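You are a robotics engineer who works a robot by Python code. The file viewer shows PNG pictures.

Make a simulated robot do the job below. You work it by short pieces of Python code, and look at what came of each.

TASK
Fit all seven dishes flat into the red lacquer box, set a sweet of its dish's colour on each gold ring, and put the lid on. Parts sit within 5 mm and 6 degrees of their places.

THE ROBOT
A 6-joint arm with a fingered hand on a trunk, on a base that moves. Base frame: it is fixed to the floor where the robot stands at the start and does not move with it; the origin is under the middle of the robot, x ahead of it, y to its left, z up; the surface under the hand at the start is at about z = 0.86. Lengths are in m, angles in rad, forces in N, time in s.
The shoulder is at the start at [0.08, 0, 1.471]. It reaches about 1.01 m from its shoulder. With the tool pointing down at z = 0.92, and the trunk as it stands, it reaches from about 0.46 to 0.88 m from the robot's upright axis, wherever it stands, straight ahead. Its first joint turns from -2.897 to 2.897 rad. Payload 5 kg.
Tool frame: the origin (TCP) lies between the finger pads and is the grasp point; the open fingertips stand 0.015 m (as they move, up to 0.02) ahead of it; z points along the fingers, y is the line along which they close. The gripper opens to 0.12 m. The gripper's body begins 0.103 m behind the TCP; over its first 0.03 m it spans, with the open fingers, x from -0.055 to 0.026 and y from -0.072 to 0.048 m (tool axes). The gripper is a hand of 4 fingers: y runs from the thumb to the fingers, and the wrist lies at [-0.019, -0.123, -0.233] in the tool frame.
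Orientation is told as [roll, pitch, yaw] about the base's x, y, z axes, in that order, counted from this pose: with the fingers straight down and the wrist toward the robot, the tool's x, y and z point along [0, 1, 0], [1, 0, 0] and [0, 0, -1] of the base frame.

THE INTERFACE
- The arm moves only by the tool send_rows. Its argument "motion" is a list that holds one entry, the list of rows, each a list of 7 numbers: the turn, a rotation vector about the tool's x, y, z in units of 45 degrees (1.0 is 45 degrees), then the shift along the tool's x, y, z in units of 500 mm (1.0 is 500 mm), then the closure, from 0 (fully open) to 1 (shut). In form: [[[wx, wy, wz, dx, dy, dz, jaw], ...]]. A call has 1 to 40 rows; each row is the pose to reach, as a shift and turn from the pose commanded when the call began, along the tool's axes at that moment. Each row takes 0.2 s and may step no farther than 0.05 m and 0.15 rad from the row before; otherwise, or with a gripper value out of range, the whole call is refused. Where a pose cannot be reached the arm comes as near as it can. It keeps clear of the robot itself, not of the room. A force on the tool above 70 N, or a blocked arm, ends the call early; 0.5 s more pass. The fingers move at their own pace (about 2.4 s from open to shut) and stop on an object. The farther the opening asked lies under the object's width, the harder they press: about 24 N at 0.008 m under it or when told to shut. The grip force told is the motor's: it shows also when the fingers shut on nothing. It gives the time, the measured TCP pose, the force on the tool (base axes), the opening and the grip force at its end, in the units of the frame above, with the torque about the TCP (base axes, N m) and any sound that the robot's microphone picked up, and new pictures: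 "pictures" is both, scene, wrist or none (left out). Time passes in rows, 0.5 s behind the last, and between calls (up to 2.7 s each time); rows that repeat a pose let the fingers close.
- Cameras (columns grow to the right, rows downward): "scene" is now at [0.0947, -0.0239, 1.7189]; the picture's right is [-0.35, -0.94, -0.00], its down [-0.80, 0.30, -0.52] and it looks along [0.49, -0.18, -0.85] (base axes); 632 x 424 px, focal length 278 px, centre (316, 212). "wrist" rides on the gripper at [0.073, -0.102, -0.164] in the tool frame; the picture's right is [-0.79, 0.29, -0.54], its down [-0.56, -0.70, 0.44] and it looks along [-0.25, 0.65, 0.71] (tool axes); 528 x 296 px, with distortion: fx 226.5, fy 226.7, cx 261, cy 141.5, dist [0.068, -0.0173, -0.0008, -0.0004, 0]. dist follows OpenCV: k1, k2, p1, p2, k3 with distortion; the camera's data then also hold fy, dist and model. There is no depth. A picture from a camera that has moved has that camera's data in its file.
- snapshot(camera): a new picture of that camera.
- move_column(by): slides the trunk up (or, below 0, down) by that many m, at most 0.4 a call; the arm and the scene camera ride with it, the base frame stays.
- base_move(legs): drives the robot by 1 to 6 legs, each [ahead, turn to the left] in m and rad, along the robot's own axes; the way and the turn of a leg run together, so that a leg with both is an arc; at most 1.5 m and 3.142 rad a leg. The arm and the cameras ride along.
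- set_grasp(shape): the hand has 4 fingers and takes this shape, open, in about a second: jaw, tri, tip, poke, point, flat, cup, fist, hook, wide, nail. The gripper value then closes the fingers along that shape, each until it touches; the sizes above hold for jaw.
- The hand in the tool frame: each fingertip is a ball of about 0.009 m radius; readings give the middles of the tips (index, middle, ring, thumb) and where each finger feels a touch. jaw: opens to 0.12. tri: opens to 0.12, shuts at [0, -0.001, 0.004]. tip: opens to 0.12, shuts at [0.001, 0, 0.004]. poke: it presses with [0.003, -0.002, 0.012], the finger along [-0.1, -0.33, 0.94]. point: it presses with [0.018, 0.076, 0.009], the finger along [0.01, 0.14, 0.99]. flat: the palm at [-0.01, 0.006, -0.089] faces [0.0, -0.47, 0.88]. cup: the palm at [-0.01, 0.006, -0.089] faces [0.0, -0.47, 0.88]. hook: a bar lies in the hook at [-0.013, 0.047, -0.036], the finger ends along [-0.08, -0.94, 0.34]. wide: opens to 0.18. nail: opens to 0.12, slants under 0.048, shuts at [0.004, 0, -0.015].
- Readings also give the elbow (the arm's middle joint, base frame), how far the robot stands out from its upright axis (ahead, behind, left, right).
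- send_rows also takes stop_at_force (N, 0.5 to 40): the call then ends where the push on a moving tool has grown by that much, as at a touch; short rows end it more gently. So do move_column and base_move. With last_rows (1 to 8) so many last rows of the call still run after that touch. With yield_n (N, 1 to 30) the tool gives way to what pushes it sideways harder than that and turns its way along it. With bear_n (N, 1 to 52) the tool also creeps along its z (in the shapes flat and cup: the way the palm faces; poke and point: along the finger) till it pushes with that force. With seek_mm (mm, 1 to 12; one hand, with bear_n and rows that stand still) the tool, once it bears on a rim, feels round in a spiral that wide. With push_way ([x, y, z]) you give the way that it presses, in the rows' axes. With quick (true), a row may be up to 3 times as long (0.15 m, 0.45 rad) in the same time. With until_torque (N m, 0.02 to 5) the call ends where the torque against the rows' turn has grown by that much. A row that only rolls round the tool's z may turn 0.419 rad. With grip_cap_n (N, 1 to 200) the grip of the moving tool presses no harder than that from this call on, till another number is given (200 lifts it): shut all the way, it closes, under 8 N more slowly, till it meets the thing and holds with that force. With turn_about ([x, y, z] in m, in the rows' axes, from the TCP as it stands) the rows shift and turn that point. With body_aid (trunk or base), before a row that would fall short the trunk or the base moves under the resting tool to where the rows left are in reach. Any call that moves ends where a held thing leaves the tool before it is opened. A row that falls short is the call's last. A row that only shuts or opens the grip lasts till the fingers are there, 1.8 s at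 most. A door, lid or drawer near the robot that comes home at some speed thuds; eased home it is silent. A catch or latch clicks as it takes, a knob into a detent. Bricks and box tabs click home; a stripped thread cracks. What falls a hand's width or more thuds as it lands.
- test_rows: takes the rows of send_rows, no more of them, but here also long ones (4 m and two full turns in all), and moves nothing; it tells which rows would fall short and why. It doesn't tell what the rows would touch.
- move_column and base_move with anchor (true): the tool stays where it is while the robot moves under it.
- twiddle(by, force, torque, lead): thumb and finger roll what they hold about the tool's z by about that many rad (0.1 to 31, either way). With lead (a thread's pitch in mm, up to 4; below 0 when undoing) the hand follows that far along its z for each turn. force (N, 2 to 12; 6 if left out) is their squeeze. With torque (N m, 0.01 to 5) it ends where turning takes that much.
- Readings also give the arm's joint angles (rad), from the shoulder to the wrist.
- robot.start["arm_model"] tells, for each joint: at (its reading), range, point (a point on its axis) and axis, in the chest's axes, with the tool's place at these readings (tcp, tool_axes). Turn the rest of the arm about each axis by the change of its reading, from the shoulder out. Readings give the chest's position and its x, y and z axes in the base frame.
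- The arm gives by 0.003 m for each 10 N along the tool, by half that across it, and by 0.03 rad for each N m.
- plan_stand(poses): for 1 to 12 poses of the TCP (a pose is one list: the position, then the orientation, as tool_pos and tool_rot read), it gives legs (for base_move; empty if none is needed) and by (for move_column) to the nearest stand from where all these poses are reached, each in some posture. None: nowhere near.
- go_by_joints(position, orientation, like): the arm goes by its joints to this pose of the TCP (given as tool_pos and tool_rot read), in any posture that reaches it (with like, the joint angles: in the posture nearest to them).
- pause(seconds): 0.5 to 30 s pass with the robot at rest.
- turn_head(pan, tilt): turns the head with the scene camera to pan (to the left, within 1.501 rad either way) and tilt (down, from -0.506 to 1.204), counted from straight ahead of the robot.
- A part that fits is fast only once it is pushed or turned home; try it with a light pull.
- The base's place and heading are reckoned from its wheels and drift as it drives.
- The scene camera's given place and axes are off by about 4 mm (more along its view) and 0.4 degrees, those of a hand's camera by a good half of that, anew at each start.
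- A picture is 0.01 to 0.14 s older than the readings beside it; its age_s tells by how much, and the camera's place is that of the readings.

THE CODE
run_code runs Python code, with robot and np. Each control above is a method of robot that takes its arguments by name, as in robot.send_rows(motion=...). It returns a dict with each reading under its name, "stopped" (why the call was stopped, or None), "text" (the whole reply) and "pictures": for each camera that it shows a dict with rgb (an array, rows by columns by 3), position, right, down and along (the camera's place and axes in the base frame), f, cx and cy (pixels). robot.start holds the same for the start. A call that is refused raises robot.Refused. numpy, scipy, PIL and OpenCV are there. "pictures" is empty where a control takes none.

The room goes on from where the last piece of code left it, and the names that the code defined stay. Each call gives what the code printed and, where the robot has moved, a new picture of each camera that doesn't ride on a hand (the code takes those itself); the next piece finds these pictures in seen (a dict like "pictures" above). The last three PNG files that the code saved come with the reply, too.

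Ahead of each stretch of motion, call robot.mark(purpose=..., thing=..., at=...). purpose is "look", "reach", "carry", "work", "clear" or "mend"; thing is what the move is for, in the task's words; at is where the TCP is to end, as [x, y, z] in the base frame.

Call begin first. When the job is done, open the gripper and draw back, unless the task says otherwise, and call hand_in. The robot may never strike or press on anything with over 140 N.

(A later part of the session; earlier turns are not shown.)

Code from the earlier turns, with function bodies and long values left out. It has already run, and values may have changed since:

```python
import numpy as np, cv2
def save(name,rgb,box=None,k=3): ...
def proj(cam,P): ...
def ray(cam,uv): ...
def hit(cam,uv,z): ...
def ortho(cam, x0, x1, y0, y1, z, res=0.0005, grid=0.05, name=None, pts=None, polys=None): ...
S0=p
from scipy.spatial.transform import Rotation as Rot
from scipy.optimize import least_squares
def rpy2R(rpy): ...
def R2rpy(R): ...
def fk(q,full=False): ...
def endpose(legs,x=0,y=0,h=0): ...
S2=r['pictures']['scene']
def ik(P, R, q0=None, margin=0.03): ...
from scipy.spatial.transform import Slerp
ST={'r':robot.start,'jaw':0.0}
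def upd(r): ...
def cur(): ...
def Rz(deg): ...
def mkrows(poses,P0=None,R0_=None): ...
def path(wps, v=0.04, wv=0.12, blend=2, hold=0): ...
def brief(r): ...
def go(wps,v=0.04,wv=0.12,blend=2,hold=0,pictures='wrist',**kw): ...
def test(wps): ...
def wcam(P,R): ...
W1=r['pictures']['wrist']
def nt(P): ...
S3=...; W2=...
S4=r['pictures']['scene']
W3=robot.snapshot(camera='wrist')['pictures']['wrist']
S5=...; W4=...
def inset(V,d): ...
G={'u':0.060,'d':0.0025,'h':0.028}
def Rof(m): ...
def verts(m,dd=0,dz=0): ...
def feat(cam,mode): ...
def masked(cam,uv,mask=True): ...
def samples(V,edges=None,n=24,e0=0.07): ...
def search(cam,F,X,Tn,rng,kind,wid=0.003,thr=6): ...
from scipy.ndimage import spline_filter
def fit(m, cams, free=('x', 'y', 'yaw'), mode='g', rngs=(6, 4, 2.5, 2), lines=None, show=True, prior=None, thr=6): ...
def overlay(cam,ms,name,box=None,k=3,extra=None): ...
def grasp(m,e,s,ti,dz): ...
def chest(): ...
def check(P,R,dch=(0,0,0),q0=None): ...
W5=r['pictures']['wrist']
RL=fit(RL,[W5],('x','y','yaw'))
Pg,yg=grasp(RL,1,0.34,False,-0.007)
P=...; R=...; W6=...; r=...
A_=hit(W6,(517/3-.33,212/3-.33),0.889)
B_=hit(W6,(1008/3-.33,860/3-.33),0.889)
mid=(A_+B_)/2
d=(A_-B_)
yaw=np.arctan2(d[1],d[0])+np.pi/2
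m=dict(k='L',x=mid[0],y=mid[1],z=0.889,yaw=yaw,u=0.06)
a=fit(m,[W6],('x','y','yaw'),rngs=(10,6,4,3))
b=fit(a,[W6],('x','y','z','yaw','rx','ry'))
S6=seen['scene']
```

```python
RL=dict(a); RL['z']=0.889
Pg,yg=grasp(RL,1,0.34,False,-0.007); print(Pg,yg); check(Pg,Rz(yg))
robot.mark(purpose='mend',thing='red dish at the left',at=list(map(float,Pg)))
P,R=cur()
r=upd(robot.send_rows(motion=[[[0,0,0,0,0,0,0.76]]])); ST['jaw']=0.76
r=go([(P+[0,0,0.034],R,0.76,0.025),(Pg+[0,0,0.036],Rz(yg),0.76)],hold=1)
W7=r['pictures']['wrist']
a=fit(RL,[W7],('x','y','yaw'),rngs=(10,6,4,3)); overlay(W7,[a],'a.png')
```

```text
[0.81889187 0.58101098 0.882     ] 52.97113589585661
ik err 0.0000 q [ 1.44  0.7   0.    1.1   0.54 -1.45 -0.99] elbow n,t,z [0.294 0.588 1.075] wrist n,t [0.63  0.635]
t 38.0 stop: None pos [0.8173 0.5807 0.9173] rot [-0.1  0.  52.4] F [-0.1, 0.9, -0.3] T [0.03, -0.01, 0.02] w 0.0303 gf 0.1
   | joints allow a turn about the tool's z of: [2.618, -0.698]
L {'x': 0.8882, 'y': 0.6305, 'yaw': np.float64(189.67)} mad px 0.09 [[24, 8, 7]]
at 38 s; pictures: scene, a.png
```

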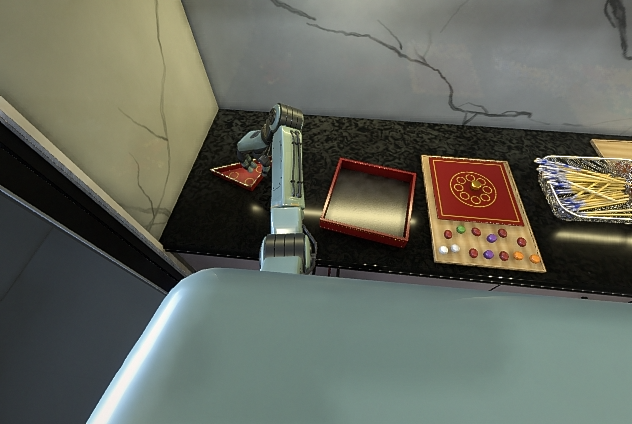

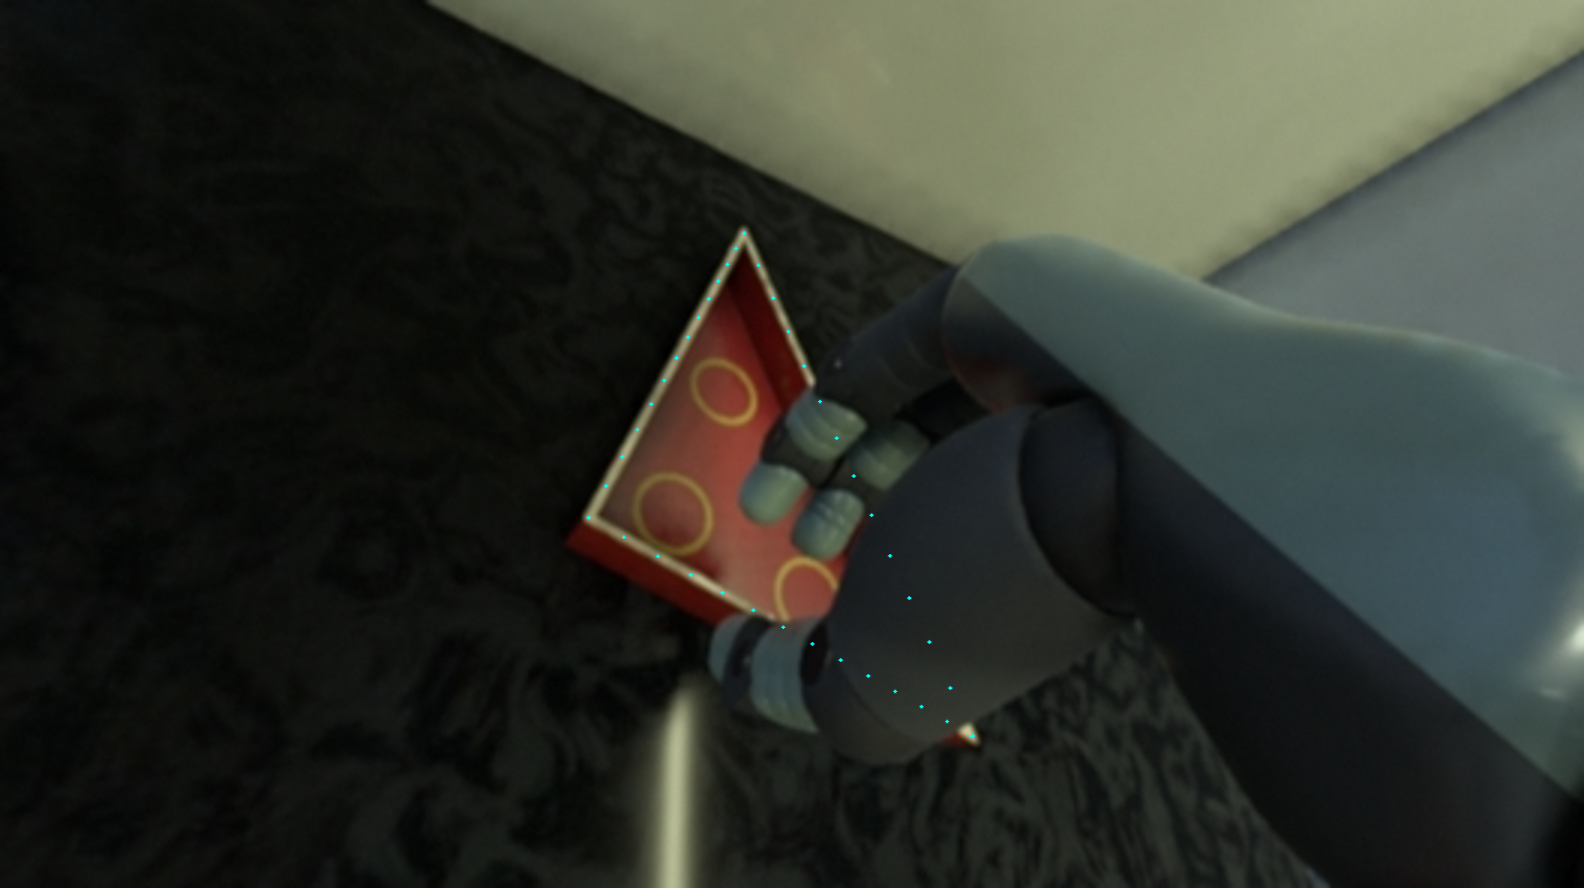

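```python
def close(cap=None,**kw):
    a=dict(kw)
    if cap: a['grip_cap_n']=cap
    r=upd(robot.send_rows(motion=[[[0,0,0,0,0,0,1.0]]],pictures='wrist',**a)); ST['jaw']=1.0; brief(r); print(r['fingertips']); return r
def M4(P,R): T=np.eye(4); T[:3,:3]=R; T[:3,3]=P; return T
def m2T(m): return M4([m['x'],m['y'],m['z']],Rof(m))
def T2m(T,m):
    m=dict(m); rx,ry,yaw=Rot.from_matrix(T[:3,:3]).as_euler('xyz'); m.update(x=T[0,3],y=T[1,3],z=T[2,3],rx=rx,ry=ry,yaw=yaw); return m
RL=a
Pg,yg=grasp(RL,1,0.34,False,-0.007); print(Pg,yg)
robot.mark(purpose='reach',thing='red dish at the left',at=list(map(float,Pg)))
r=go([(Pg,Rz(yg),0.82)],v=0.012,blend=1,stop_at_force=5)
W=r['pictures']['wrist']; a=fit(RL,[W],('x','y','yaw'))
if not r['stopped'] and np.hypot(a['x']-RL['x'],a['y']-RL['y'])<0.005 and a['_obs'][0][4].sum()>25:
    r=close(); W8=r['pictures']['wrist']; a=fit(a,[W8],('x','y','yaw')); b=fit(a,[W8],('x','y','z','yaw','rx','ry'))
    HT=np.linalg.inv(M4(*cur()))@m2T(a)
    P,R=cur()
    robot.mark(purpose='carry',thing='red dish',at=list(map(float,P+[0,0,0.06])))
    r=go([(P+[0,0,0.02],R,1.0,0.015),(P+[0,0,0.06],R,1.0,0.03)],hold=2); W9=r['pictures']['wrist']
    c=fit(T2m(M4(*cur())@HT,a),[W9],('x','y','z','yaw','rx','ry'),rngs=(12,8,5,3,2)); overlay(W9,[c],'a.png')
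else: overlay(W,[a],'a.png')
```

```text
[0.81806125 0.57926071 0.882     ] 54.672968267627816
t 39.9 stop: None pos [0.8196 0.5779 0.8833] rot [ 0.2 -0.1 54.9] F [-0.3, 0.0, 0.6] T [0.01, 0.01, 0.01] w 0.0227 gf 0.1
   | joints allow a turn about the tool's z of: [2.618, -0.524]
L {'x': 0.8872, 'y': 0.6293, 'yaw': np.float64(189.63)} mad px 0.09 [[24, 6, 6]]
t 41.8 stop: None pos [0.8194 0.5779 0.8829] rot [ 0.3 -0.1 54.9] F [0.2, 0.2, 0.1] T [0.05, -0.03, 0.05] w 0.0025 gf 23.8
   | mean force: [-0.02, 0.13, 0.24]
   | touch: [[0.0104, 0.0041, 0.005], [-0.0108, 0.0032, 0.0038], -, [0.0, 0.0003, 0.0019]]
   | joints allow a turn about the tool's z of: [2.618, -0.524]
[[0.0103, 0.0101, 0.0033], [-0.0114, 0.0094, 0.0045], [-0.0337, -0.0081, -0.0685], [0.0002, -0.0067, 0.002]]
L {'x': 0.8868, 'y': 0.6288, 'yaw': np.float64(189.73)} mad px 0.08 [[24, 6, 6]]
L {'x': 0.887, 'y': 0.6289, 'z': 0.8875, 'yaw': np.float64(189.66), 'rx': np.float64(0.11), 'ry': np.float64(-0.64)} mad px 0.00 [[24, 6, 6]]
t 43.7 stop: None pos [0.8173 0.5805 0.9437] rot [ 0.2  0.1 54.9] F [-0.5, 0.3, -2.5] T [-0.04, 0.04, 0.01] w 0.0012 gf 23.3
   | mean force: [-0.06, -0.05, -2.02]
   | touch: [[0.0113, 0.0057, 0.0028], [-0.011, 0.0047, 0.0026], -, [0.0005, 0.0006, 0.0043]]
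   | joints allow a turn about the tool's z of: [2.793, -0.698]
L {'x': 0.8145, 'y': 0.5532, 'z': 1.0764, 'yaw': np.float64(-183.67), 'rx': np.float64(38.5), 'ry': np.float64(-28.06)} mad px 0.05 [[13, 0, 5]]
at 44 s; pictures: scene, a.png
```

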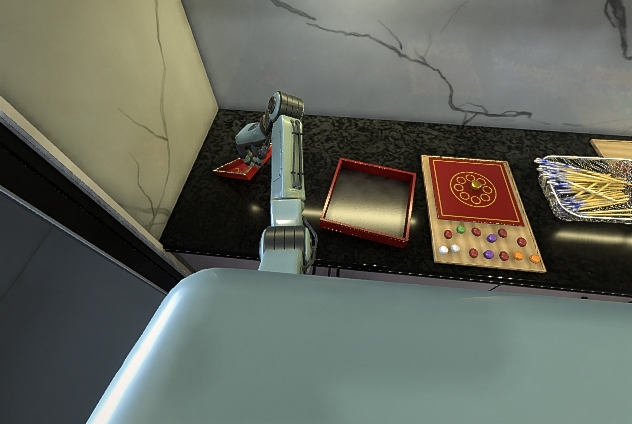

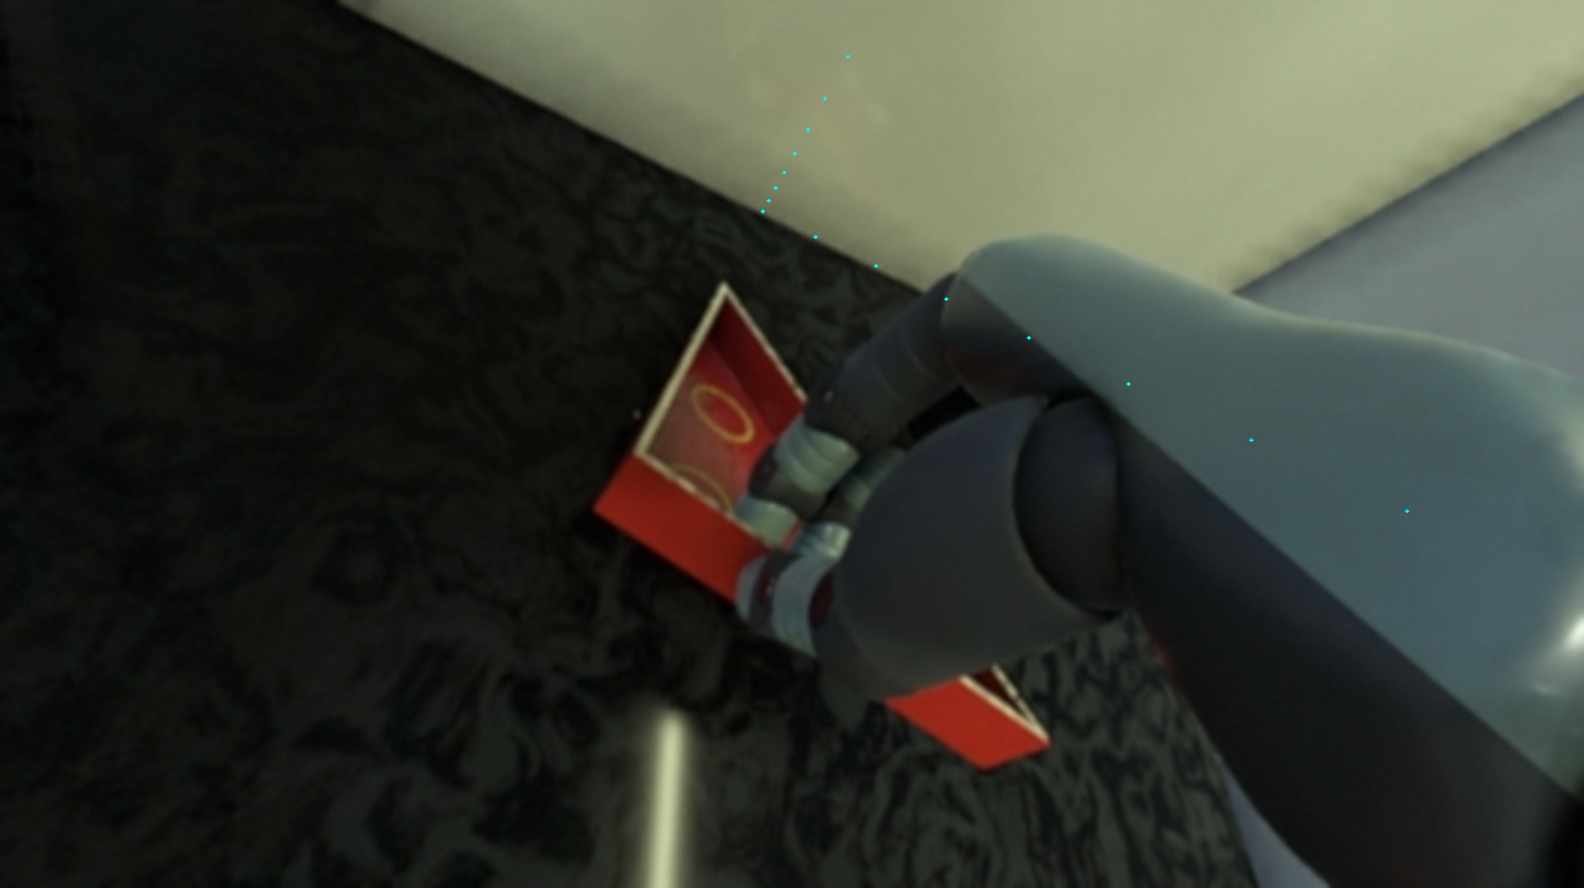

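```python
def fitpts(m,cam,pts,free=('x','y','z','yaw','rx','ry')):
    m=dict(m)
    for k in free: m.setdefault(k,0.0)
    def f(x):
        mm=dict(m); mm.update(zip(free,x)); V=verts(mm)
        return np.concatenate([proj(cam,V[i])-np.array(uv) for i,uv in pts.items()])
    s=least_squares(f,[m[k] for k in free]); m.update(zip(free,map(float,s.x))); return m
Tt=M4(*cur())@M4([0,0,0],Rot.from_euler('x',0.3).as_matrix())@HT
m=fitpts(T2m(Tt,a),W9,{0:(724/3-.33,290/3-.33),1:(640/3-.33,453/3-.33),2:(1042/3-.33,738/3-.33)})
c=fit(m,[W9],('x','y','z','yaw','rx','ry'),rngs=(3,2,2))
print(verts(c)); print(verts(c,dz=-0.028))
Th=np.linalg.inv(M4(*cur()))@m2T(c); print('rel rot in tool',np.degrees(Rot.from_matrix(Th[:3,:3]@HT[:3,:3].T).as_rotvec()))
print('rim in tool',(verts(c)-cur()[0])@cur()[1])
hh=fit(c,[W9],('h',),lines=[dict(kind='up',mode='red',dd=-0.0015,bot=True,edges=[1])])
overlay(W9,[c,verts(hh,-0.0015,-hh['h'])],'a.png',(180,80,380,280),6)
```

```text
L {'x': 0.8867, 'y': 0.6248, 'z': 0.9167, 'yaw': np.float64(-173.86), 'rx': np.float64(16.32), 'ry': np.float64(-16.97)} mad px 0.01 [[24, 5, 6]]
[[0.8633759  0.73232433 0.88681316]
 [0.77599463 0.61292495 0.95072013]
 [0.90536208 0.51683694 0.9480826 ]]
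[[0.85641723 0.72366103 0.8611125 ]
 [0.76903596 0.60426164 0.92501947]
 [0.89840341 0.50817364 0.92238194]]
rel rot in tool [23.11244383  1.34115753  1.22683526]
rim in tool [[ 0.04925334  0.15086273  0.05678269]
 [ 0.0524639   0.00280631 -0.00681595]
 [-0.10863495 -0.00154698 -0.00481409]]
L {'h': 0.0236} mad px 0.10 [[9]]
at 44 s; pictures: a.png
```

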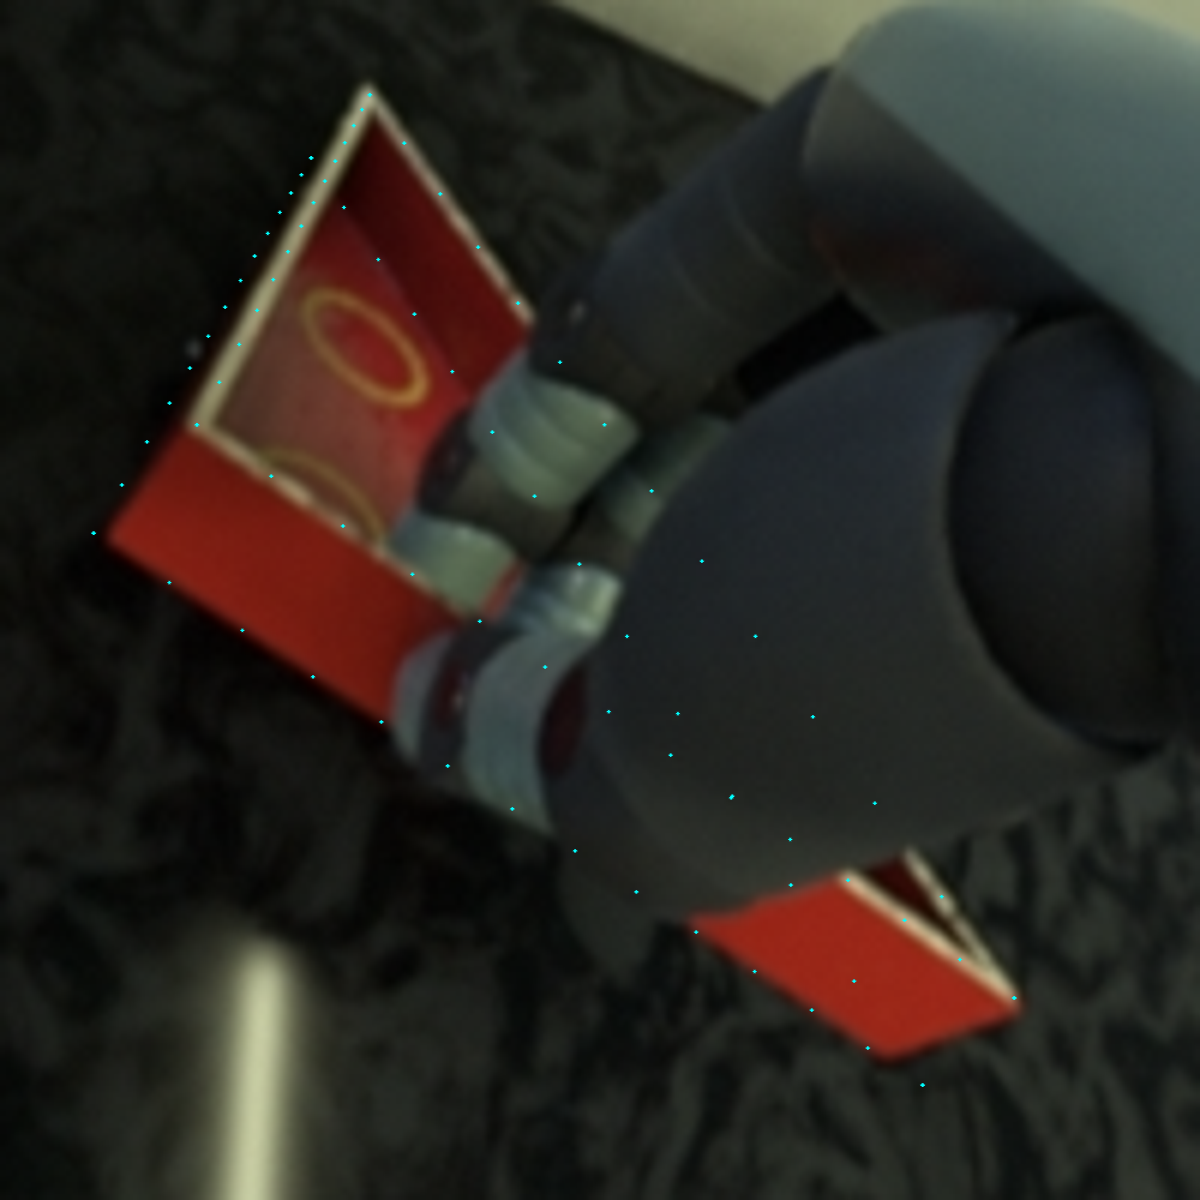

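```python
def Rx(deg): return Rot.from_euler('x',np.radians(deg)).as_matrix()
def inhand(m,W,Th,free=('x','y','z','yaw','rx','ry'),sweep=range(-16,25,4),mode='g',show=True):
    # find the held dish: try several swings about the tool's x
    best=None; T=M4(*cur()); F=spline_filter(feat(W,mode),3)
    for s in sweep:
        mm=T2m(T@M4([0,0,0],Rx(s))@Th,m)
        X,Tn,ei=samples(verts(mm)); q,nrm,ok,_=search(W,F,X,Tn,4,'ridge',thr=12)
        sc=ok.sum()
        if best is None or sc>best[0]: best=(sc,mm)
    mm=fit(best[1],[W],free,mode=mode,rngs=(5,4,3,2),show=False,prior=dict(x=.01,y=.01,z=.01,rx=.2,ry=.2,yaw=.2) if len(free)==6 else None,thr=10)
    mm=fit(mm,[W],free,mode=mode,rngs=(2,),show=show,prior=dict(x=.003,y=.003,z=.003,rx=.1,ry=.1,yaw=.1) if len(free)==6 else None,thr=10)
    Th=np.linalg.inv(T)@m2T(mm)
    if show: print(' rim z',np.round(verts(mm)[:,2],4),'tilt about tool x %.1f'%np.degrees(np.arctan2(-Th[1,2],-Th[2,2])*-1))
    return mm,Th
P,R=cur()
r=go([(P+[0,0,0.012],R@Rx(-25),1.0)],wv=0.08,hold=3); W10=r['pictures']['wrist']; print(r['fingertips'])
c,Th=inhand(c,W10,Th); overlay(W10,[c],'a.png')
```

```text
t 46.0 stop: None pos [0.8179 0.5793 0.9541] rot [  0.4 -24.9  54.8] F [-0.7, 0.3, -1.2] T [-0.1, 0.04, 0.0] w 0.0016 gf 23.9
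   | mean force: [0.18, 0.14, -2.37]
   | touch: [[0.0122, 0.0047, 0.002], [-0.0123, 0.0051, 0.0018], -, [-0.0002, 0.0001, 0.0052]]
   | joints allow a turn about the tool's z of: [2.967, -1.047]
[[0.0125, 0.0094, 0.0043], [-0.012, 0.0113, 0.0052], [-0.0335, -0.0045, -0.0774], [0.0005, -0.0064, 0.0017]]
L {'x': 0.8864, 'y': 0.631, 'z': 0.9543, 'yaw': np.float64(-168.95), 'rx': np.float64(1.23), 'ry': np.float64(-4.47)} mad px 0.03 [[24, 4, 7]]
 rim z [0.9521 0.9634 0.957 ] tilt about tool x 28.9
at 46 s; pictures: scene, a.png
```

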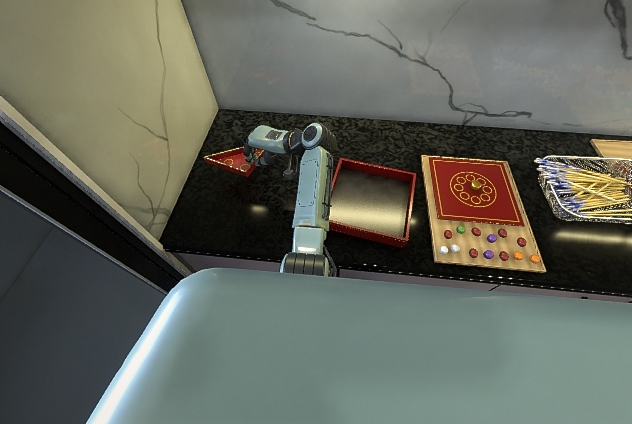

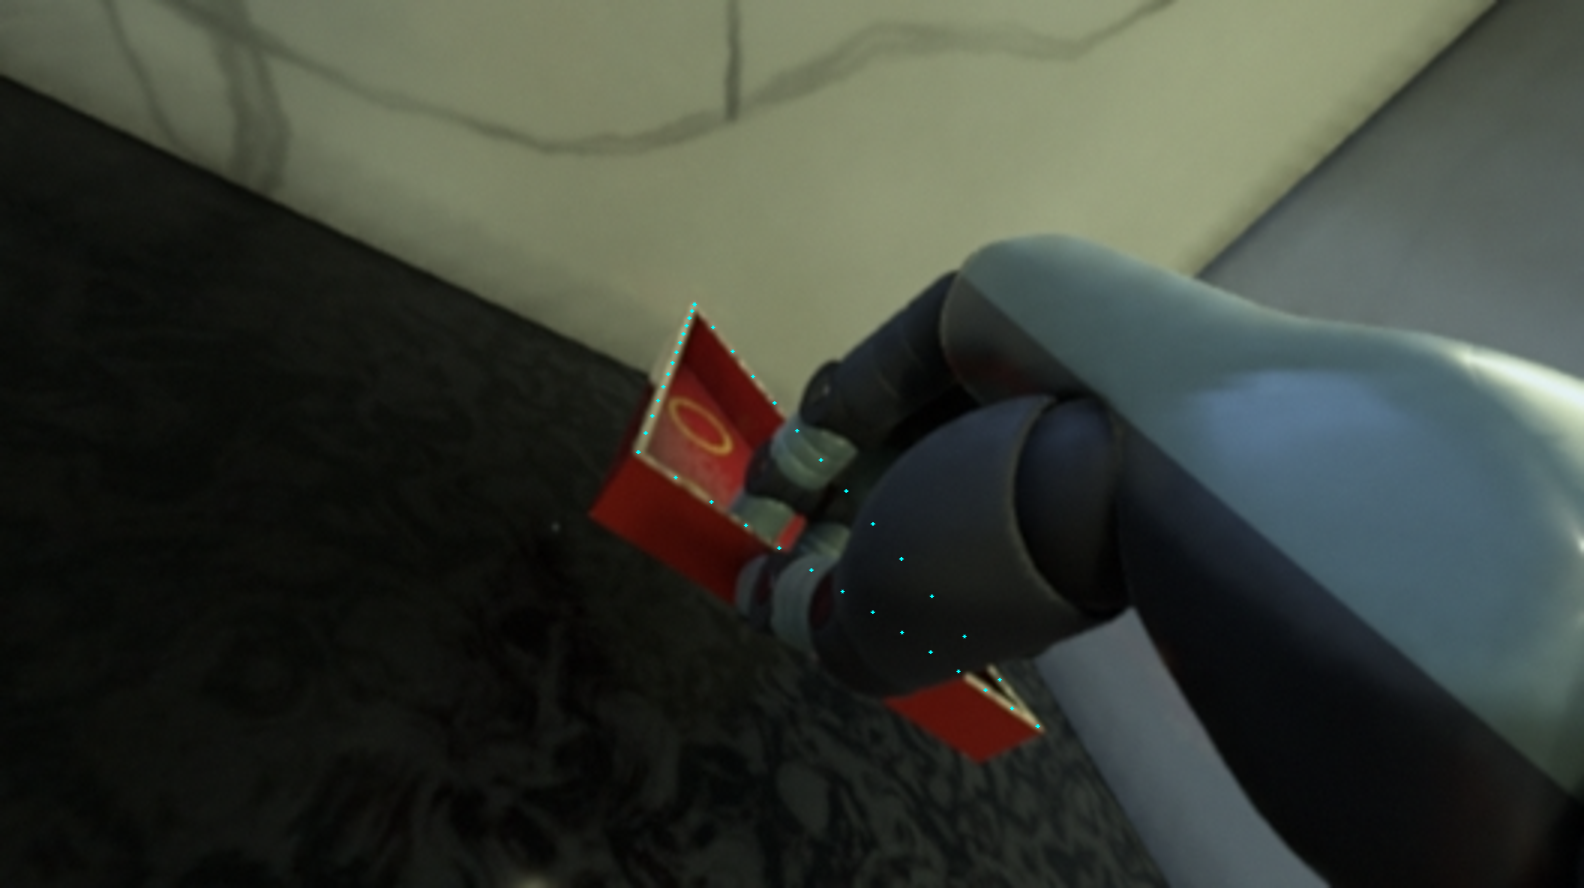

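```python
BL=[dict(kind='up',mode='r',dd=0),dict(kind='down',mode='r',w=True)]
B0=dict(k='B',x=0.669,y=0.232,z=0.904,yaw=np.radians(-23.8),u=0.065,d=0.0,w=0.008,h=0.04)
for z in (0.900,0.904,0.908):
    B0['z']=z
    b1=fit(B0,[W1],('x','y','yaw','u','w'),lines=BL,rngs=(4,3,2))
    bs=fit(dict(b1,x=b1['x']+0.008),[S0,S2],('x','y','yaw','u'),lines=[dict(kind='ridge',mode='r',dd=0.004,wid=0.008)],rngs=(3,2,1.5))
B0['z']=0.904
b1=fit(B0,[W1],('x','y','yaw','u','w'),lines=BL,rngs=(4,3,2))
b2=fit(B0,[W2],('x','y','yaw','u','w'),lines=BL,rngs=(4,3,2))
hb=fit(dict(b1,h=0.034),[W1],('h',),lines=[dict(kind='down',mode='red',w=True,bot=True,edges=[1,2])],rngs=(4,3,2),thr=3)
for S in (S0,S2,S3,S4,S5,seen['scene']):
    bs=fit(dict(b1,x=b1['x']+0.008),[S],('x','y','yaw'),lines=[dict(kind='ridge',mode='r',dd=0.004,wid=0.008)],rngs=(3,2,1.5))
overlay(W1,[b1,verts(b1,b1['w']),verts(hb,hb['w'],-hb['h'])],'a.png',(30,30,290,250),5)
```

```text
B {'x': 0.6695, 'y': 0.2334, 'yaw': np.float64(-23.98), 'u': 0.0662, 'w': 0.0097} mad px 0.14 [[22, 20, 24, 24], [22, 22, 24, 24]]
B {'x': 0.6777, 'y': 0.2315, 'yaw': np.float64(-23.86), 'u': 0.0651} mad px 0.22 [[24, 24, 24, 23], [24, 24, 24, 23]]
B {'x': 0.6671, 'y': 0.2321, 'yaw': np.float64(-23.97), 'u': 0.0655, 'w': 0.0096} mad px 0.18 [[22, 20, 24, 24], [22, 22, 24, 24]]
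B {'x': 0.6747, 'y': 0.2302, 'yaw': np.float64(-23.89), 'u': 0.0647} mad px 0.20 [[24, 24, 24, 23], [24, 24, 24, 23]]
B {'x': 0.6647, 'y': 0.2308, 'yaw': np.float64(-23.97), 'u': 0.0647, 'w': 0.0095} mad px 0.16 [[22, 20, 24, 24], [22, 22, 24, 24]]
B {'x': 0.6717, 'y': 0.2289, 'yaw': np.float64(-23.89), 'u': 0.0644} mad px 0.22 [[24, 24, 24, 23], [24, 24, 24, 23]]
B {'x': 0.6671, 'y': 0.2321, 'yaw': np.float64(-23.97), 'u': 0.0655, 'w': 0.0096} mad px 0.18 [[22, 20, 24, 24], [22, 22, 24, 24]]
B {'x': 0.6702, 'y': 0.2326, 'yaw': np.float64(-24.13), 'u': 0.0656, 'w': 0.0095} mad px 0.15 [[23, 21, 24, 24], [21, 23, 24, 24]]
B {'h': 0.0384} mad px 0.11 [[24, 24]]
B {'x': 0.6751, 'y': 0.2309, 'yaw': np.float64(-23.67)} mad px 0.31 [[24, 24, 24, 24]]
B {'x': 0.6757, 'y': 0.2338, 'yaw': np.float64(-24.07)} mad px 0.20 [[24, 24, 24, 24]]
B {'x': 0.6764, 'y': 0.2282, 'yaw': np.float64(-23.91)} mad px 0.26 [[22, 17, 24, 24]]
B {'x': 0.6793, 'y': 0.2335, 'yaw': np.float64(-23.85)} mad px 0.29 [[24, 24, 24, 24]]
B {'x': 0.6789, 'y': 0.2329, 'yaw': np.float64(-23.81)} mad px 0.17 [[24, 24, 24, 24]]
B {'x': 0.6793, 'y': 0.2341, 'yaw': np.float64(-24.1)} mad px 0.11 [[24, 24, 22, 23]]
at 46 s; pictures: a.png
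```

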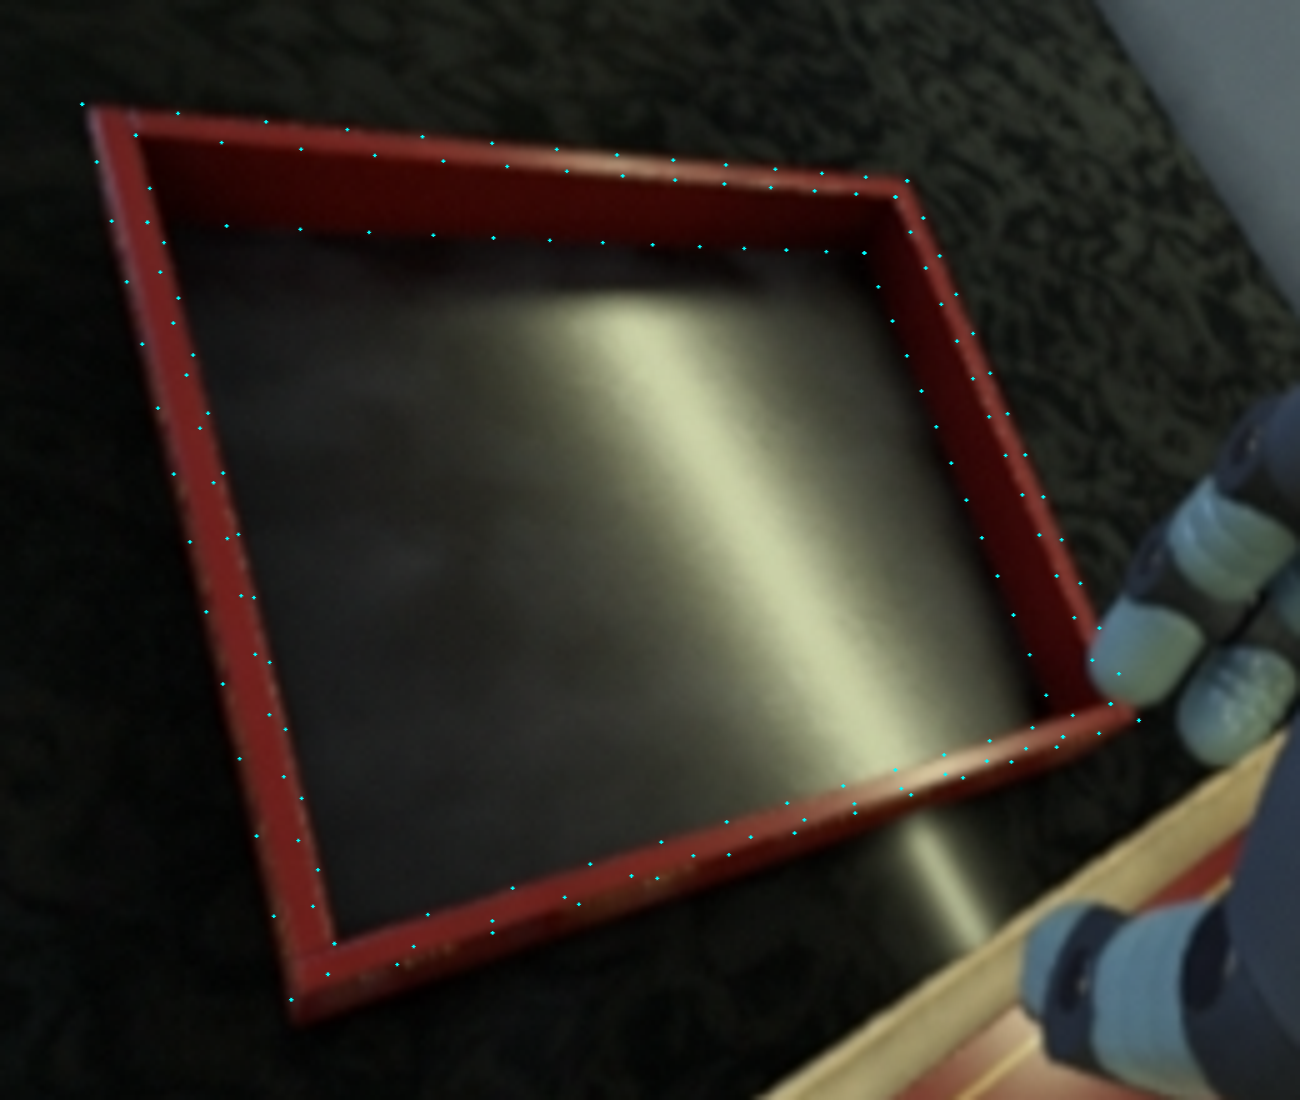

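```python
G['h']=0.024
BOX=dict(k='B',x=0.669,y=0.232,z=0.908,yaw=np.radians(-23.95),u=0.0647,d=0.0,w=0.0095,h=0.038)
SLOT={'L1':('L',-2,0,0),'L2':('L',0,2,-90),'S1':('S',2,1,180),'S2':('S',0,-1,90),'M':('M',1,-1,-45),'P':('P',-.5,-1.5,0),'Q':('Q',1,0,45)}
def lay(B=None):
    B=B or BOX; ph=B['yaw']+np.pi/2
    return np.array([B['x'],B['y']]),np.array([[np.cos(ph),-np.sin(ph)],[np.sin(ph),np.cos(ph)]]),ph
ZR=-0.014  # dish rim below box rim when seated
def slot(name,dz=0,off=(0,0),B=None,dyaw=0):
    B=B or BOX; k,a,b,yw=SLOT[name]; c,A,ph=lay(B)
    p=c+A@(np.array([a,b])*G['u']+np.array(off))
    return dict(k=k,x=p[0],y=p[1],z=B['z']+ZR+dz,yaw=ph+np.radians(yw+dyaw),rx=0.,ry=0.)
def tool_for(m,Th):
    T=m2T(m)@np.linalg.inv(Th); return T[:3,3],T[:3,:3]
def err(m,name,B=None,dyaw=0):
    s=slot(name,B=B,dyaw=dyaw); c,A,ph=lay(B); d=verts(m)-verts(s)
    e=np.c_[d[:,:2]@A,d[:,2]]*1000
    print(' ',name,'corner errors mm (layout X,Y,z)',np.round(e,1).tolist(),'yaw %.1f'%((np.degrees(m['yaw']-s['yaw'])+180)%360-180))
    return e
Ph,Rh=tool_for(slot('L1',0.052),Th); print(Ph,np.degrees(R2rpy(Rh)))
q=check(Ph,Rh); Pf,Rf=tool_for(slot('L1',0),Th); check(Pf,Rf,q0=q)
P,R=cur()
wps=[(P+[-0.01,-0.03,0.025],Slerp([0,1],Rot.from_matrix([R,Rh]))(0.08).as_matrix(),1.0),(Ph+[0.01,0.03,0.03],Slerp([0,1],Rot.from_matrix([R,Rh]))(0.95).as_matrix(),1.0),(Ph,Rh,1.0,0.02)]
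ps=path(wps,wv=0.11); print(len(ps)); print(robot.test_rows(motion=[mkrows(ps)])['text'])
print([np.round(np.degrees(R2rpy(x[1])),0).tolist() for x in ps[::3]])
```

```text
[0.61728736 0.20779667 0.93896228] [ -2.11704924 -28.92816478 -69.07483624]
ik err 0.0000 q [ 1.64  0.14  0.    1.9  -0.88 -1.27  0.81] elbow n,t,z [0.1   0.542 0.963] wrist n,t [0.419 0.521]
ik err 0.0000 q [ 1.64  0.11  0.    1.79 -0.92 -1.18  0.94] elbow n,t,z [0.085 0.542 0.96 ] wrist n,t [0.419 0.521]
24
every row is in reach
fingertips at the last pose, as now bent (base frame): [[0.633, 0.202, 0.941], [0.611, 0.193, 0.941], [0.574, 0.238, 1.006], [0.616, 0.212, 0.935]]
[[0.0, -25.0, 53.0], [-0.0, -25.0, 37.0], [-1.0, -25.0, 19.0], [-2.0, -26.0, 2.0], [-2.0, -27.0, -16.0], [-3.0, -27.0, -34.0], [-2.0, -28.0, -52.0], [-2.0, -29.0, -66.0]]
at 46 s; pictures: scene
```

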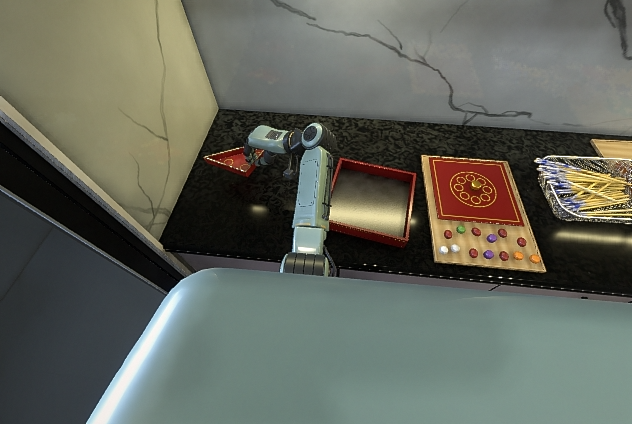

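```python
robot.mark(purpose='carry',thing='red dish into the box',at=list(map(float,Pf)))
r=go(wps,wv=0.11,hold=2); W=r['pictures']['wrist']; W11=W
c,Th=inhand(c,W,Th,sweep=range(-4,13,2))
overlay(W,[c,BOX,verts(BOX,BOX['w'])],'a.png')
```

```text
t 51.7 stop: None pos [0.6165 0.2066 0.9398] rot [ -1.9 -28.9 -69.1] F [-0.5, -0.3, -2.1] T [0.1, 0.0, 0.01] w 0.002 gf 24.2
   | mean force: [0.01, 0.08, -2.06]
   | touch: [[0.0119, 0.0047, 0.0033], [-0.0133, 0.0023, 0.0004], -, [-0.0005, -0.0012, 0.0044]]
   | joints allow a turn about the tool's z of: [1.222, -2.443]
L {'x': 0.6092, 'y': 0.1225, 'z': 0.9211, 'yaw': np.float64(60.51), 'rx': np.float64(7.1), 'ry': np.float64(-12.63)} mad px 0.07 [[11, 6, 4]]
 rim z [0.9079 0.9466 0.9354] tilt about tool x 42.6
at 52 s; pictures: scene, a.png
```

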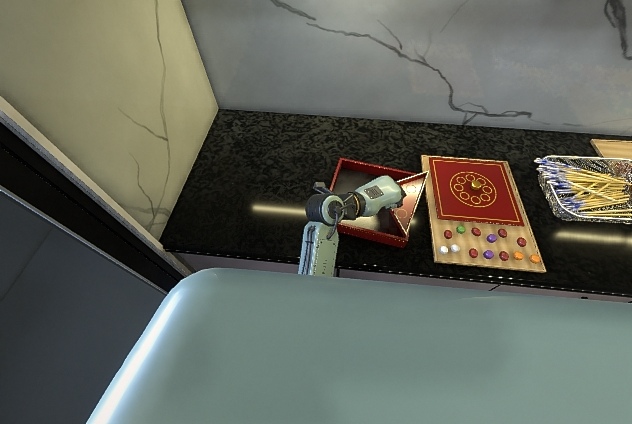

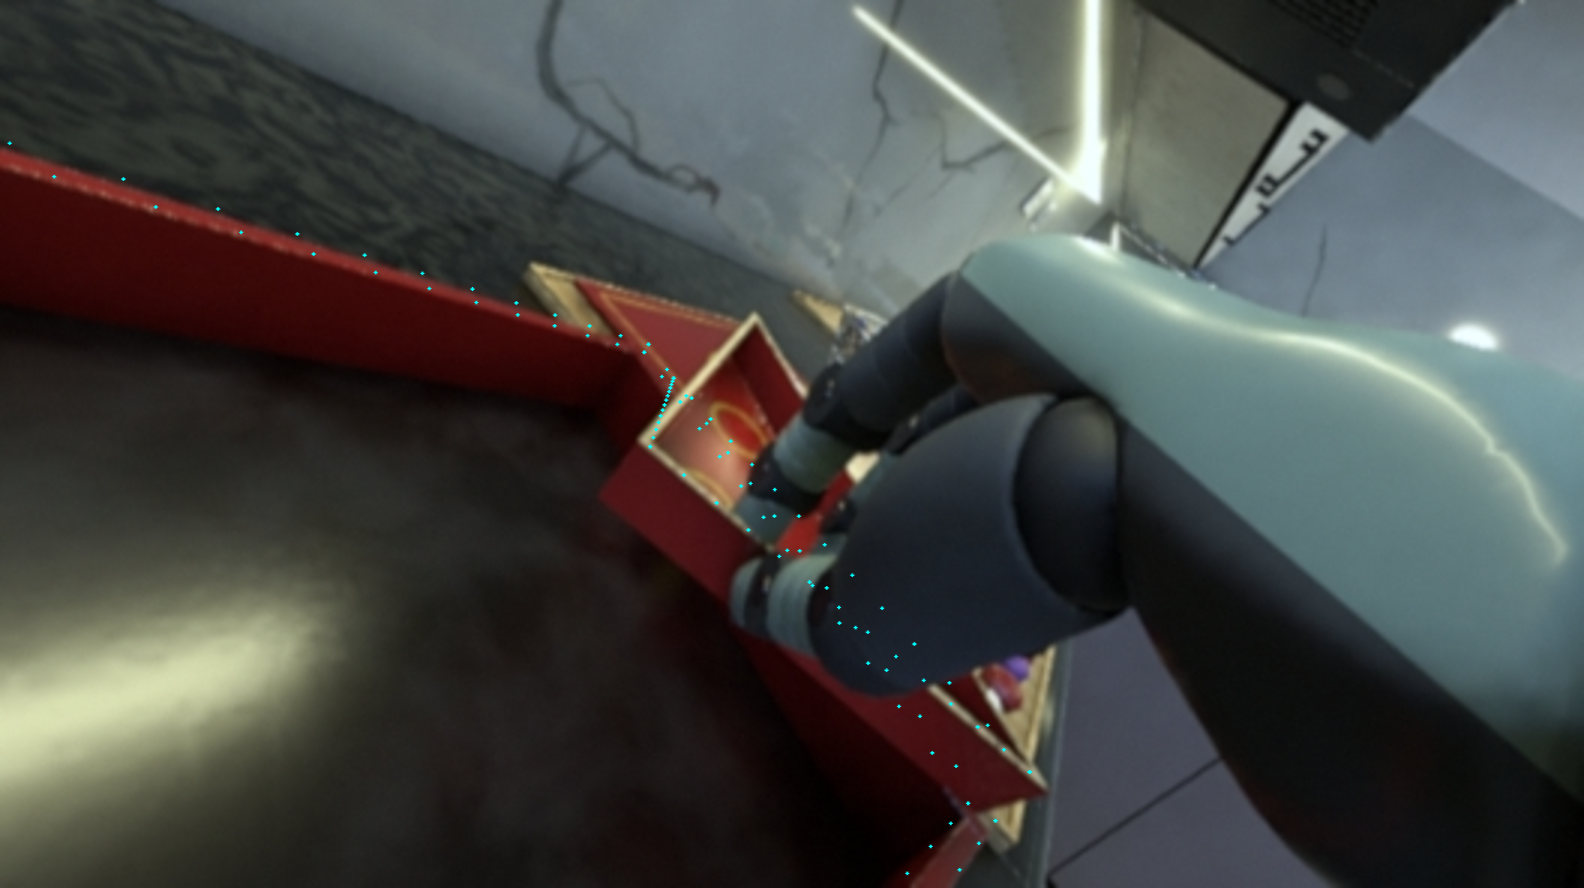

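```python
def px(u,v,k=3,box=(0,0)): return ((u+.5)/k-.5+box[0],(v+.5)/k-.5+box[1])
m=fitpts(c,W,{0:px(755,320),1:px(645,442),2:px(1040,783)})
c=fit(m,[W],('x','y','z','yaw','rx','ry'),rngs=(3,2,2))
Th=np.linalg.inv(M4(*cur()))@m2T(c)
bb=fit(BOX,[W],('x','y','z'),lines=[dict(kind='up',mode='r',dd=0,edges=[1]),dict(kind='down',mode='r',w=True,edges=[1,3]),dict(kind='down',mode='red',w=True,bot=True,edges=[1])],rngs=(5,3,2),prior=dict(x=.005,y=.005,z=.005))
err(c,'L1'); print(r['fingertips'])
print('rim in tool',(verts(c)-cur()[0])@cur()[1])
overlay(W,[c,bb,verts(bb,bb['w'])],'a.png')
S=seen['scene']; ortho(S,0.42,0.92,-0.05,0.45,0.908,res=0.0005,name='b.png',polys=[verts(c)+[0.009,0,0]]);
```

```text
L {'x': 0.6036, 'y': 0.1232, 'z': 0.9495, 'yaw': np.float64(56.51), 'rx': np.float64(-4.56), 'ry': np.float64(1.78)} mad px 0.02 [[24, 7, 5]]
B {'x': 0.6668, 'y': 0.2329, 'z': 0.9074} mad px 0.20 [[19], [22, 4], [21]]
  L1 corner errors mm (layout X,Y,z) [[-24.6, 17.1, 64.5], [-7.7, -3.7, 51.9], [12.5, 13.3, 46.3]] yaw -9.5
[[0.011, 0.011, 0.005], [-0.0151, 0.0078, 0.0027], [-0.0335, -0.0045, -0.0774], [0.0011, -0.0066, 0.0028]]
rim in tool [[ 0.02862287  0.15259203  0.06211901]
 [ 0.05268922  0.00776345 -0.0043738 ]
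 [-0.1064598  -0.01756333 -0.00681156]]
at 52 s; pictures: a.png, b.png
```

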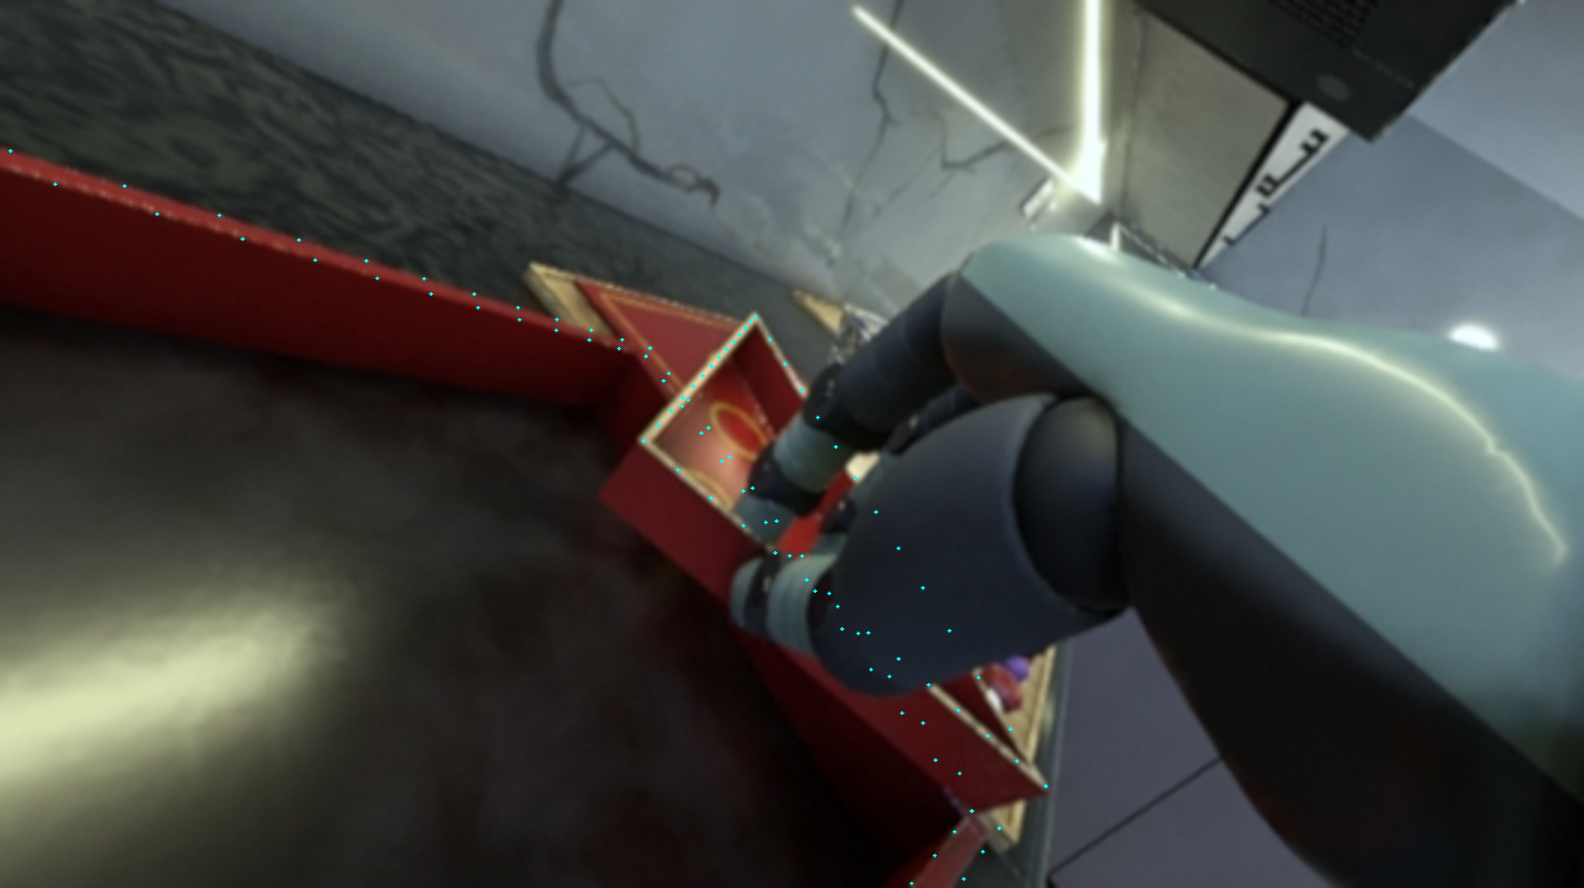

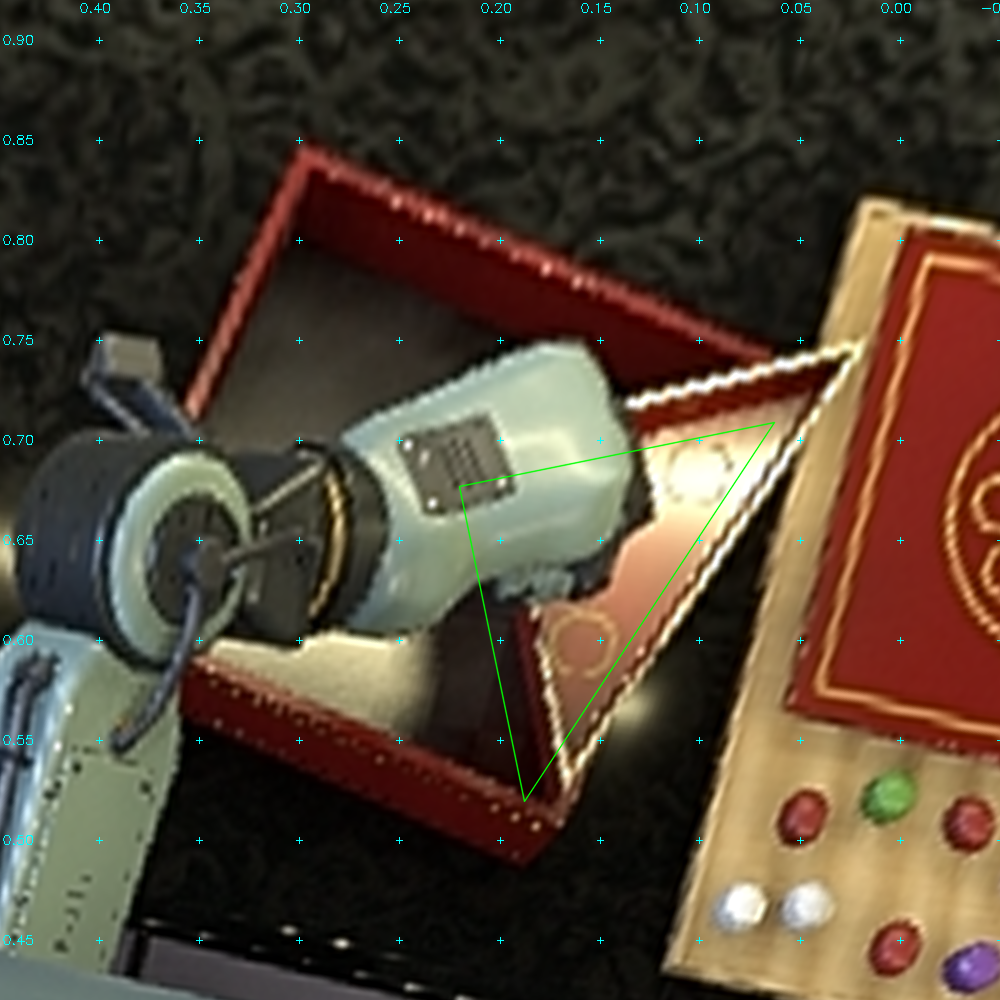

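```python
BOX.update(x=0.6675,y=0.2325,z=0.9075)
Ph,Rh=tool_for(slot('L1',0.043,off=(0.007,0)),Th); print(Ph,np.degrees(R2rpy(Rh)))
r=go([(Ph,Rh,1.0)],v=0.015,wv=0.06,hold=1); W=r['pictures']['wrist']; print(r['fingertips'])
c,Th=inhand(c,W,Th,sweep=range(-4,5,2))
bb=fit(BOX,[W],('x','y','z'),lines=[dict(kind='up',mode='r',dd=0,edges=[1]),dict(kind='down',mode='r',w=True,edges=[1,3]),dict(kind='down',mode='red',w=True,bot=True,edges=[1])],rngs=(5,3,2),prior=dict(x=.005,y=.005,z=.005))
err(c,'L1')
overlay(W,[c,bb,verts(bb,bb['w'])],'a.png')
```

```text
[0.62024136 0.21404805 0.93203582] [ -3.21993302 -24.18272451 -59.03074787]
t 53.2 stop: None pos [0.6205 0.2151 0.9307] rot [ -2.9 -24.6 -59.4] F [-1.7, 1.0, -2.1] T [0.1, 0.06, -0.02] w 0.0019 gf 23.6
   | touch: [[0.0115, 0.004, 0.0027], [-0.0111, 0.0027, 0.0009], -, [0.0004, -0.0012, 0.0048]]
   | joints allow a turn about the tool's z of: [1.396, -2.269]
[[0.011, 0.01, 0.0051], [-0.0128, 0.0078, 0.0039], [-0.0335, -0.0045, -0.0774], [0.0011, -0.0066, 0.0028]]
L {'x': 0.6271, 'y': 0.1305, 'z': 0.9344, 'yaw': np.float64(69.17), 'rx': np.float64(0.58), 'ry': np.float64(-0.88)} mad px 0.01 [[24, 7, 5]]
 rim z [0.9333 0.9362 0.9356] tilt about tool x 25.7
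B {'x': 0.6675, 'y': 0.2325, 'z': 0.9072} mad px 0.11 [[22], [23, 4], [23]]
  L1 corner errors mm (layout X,Y,z) [[16.6, -4.1, 39.8], [10.2, 1.9, 42.7], [4.1, -4.5, 42.1]] yaw 3.1
at 53 s; pictures: scene, a.png
```

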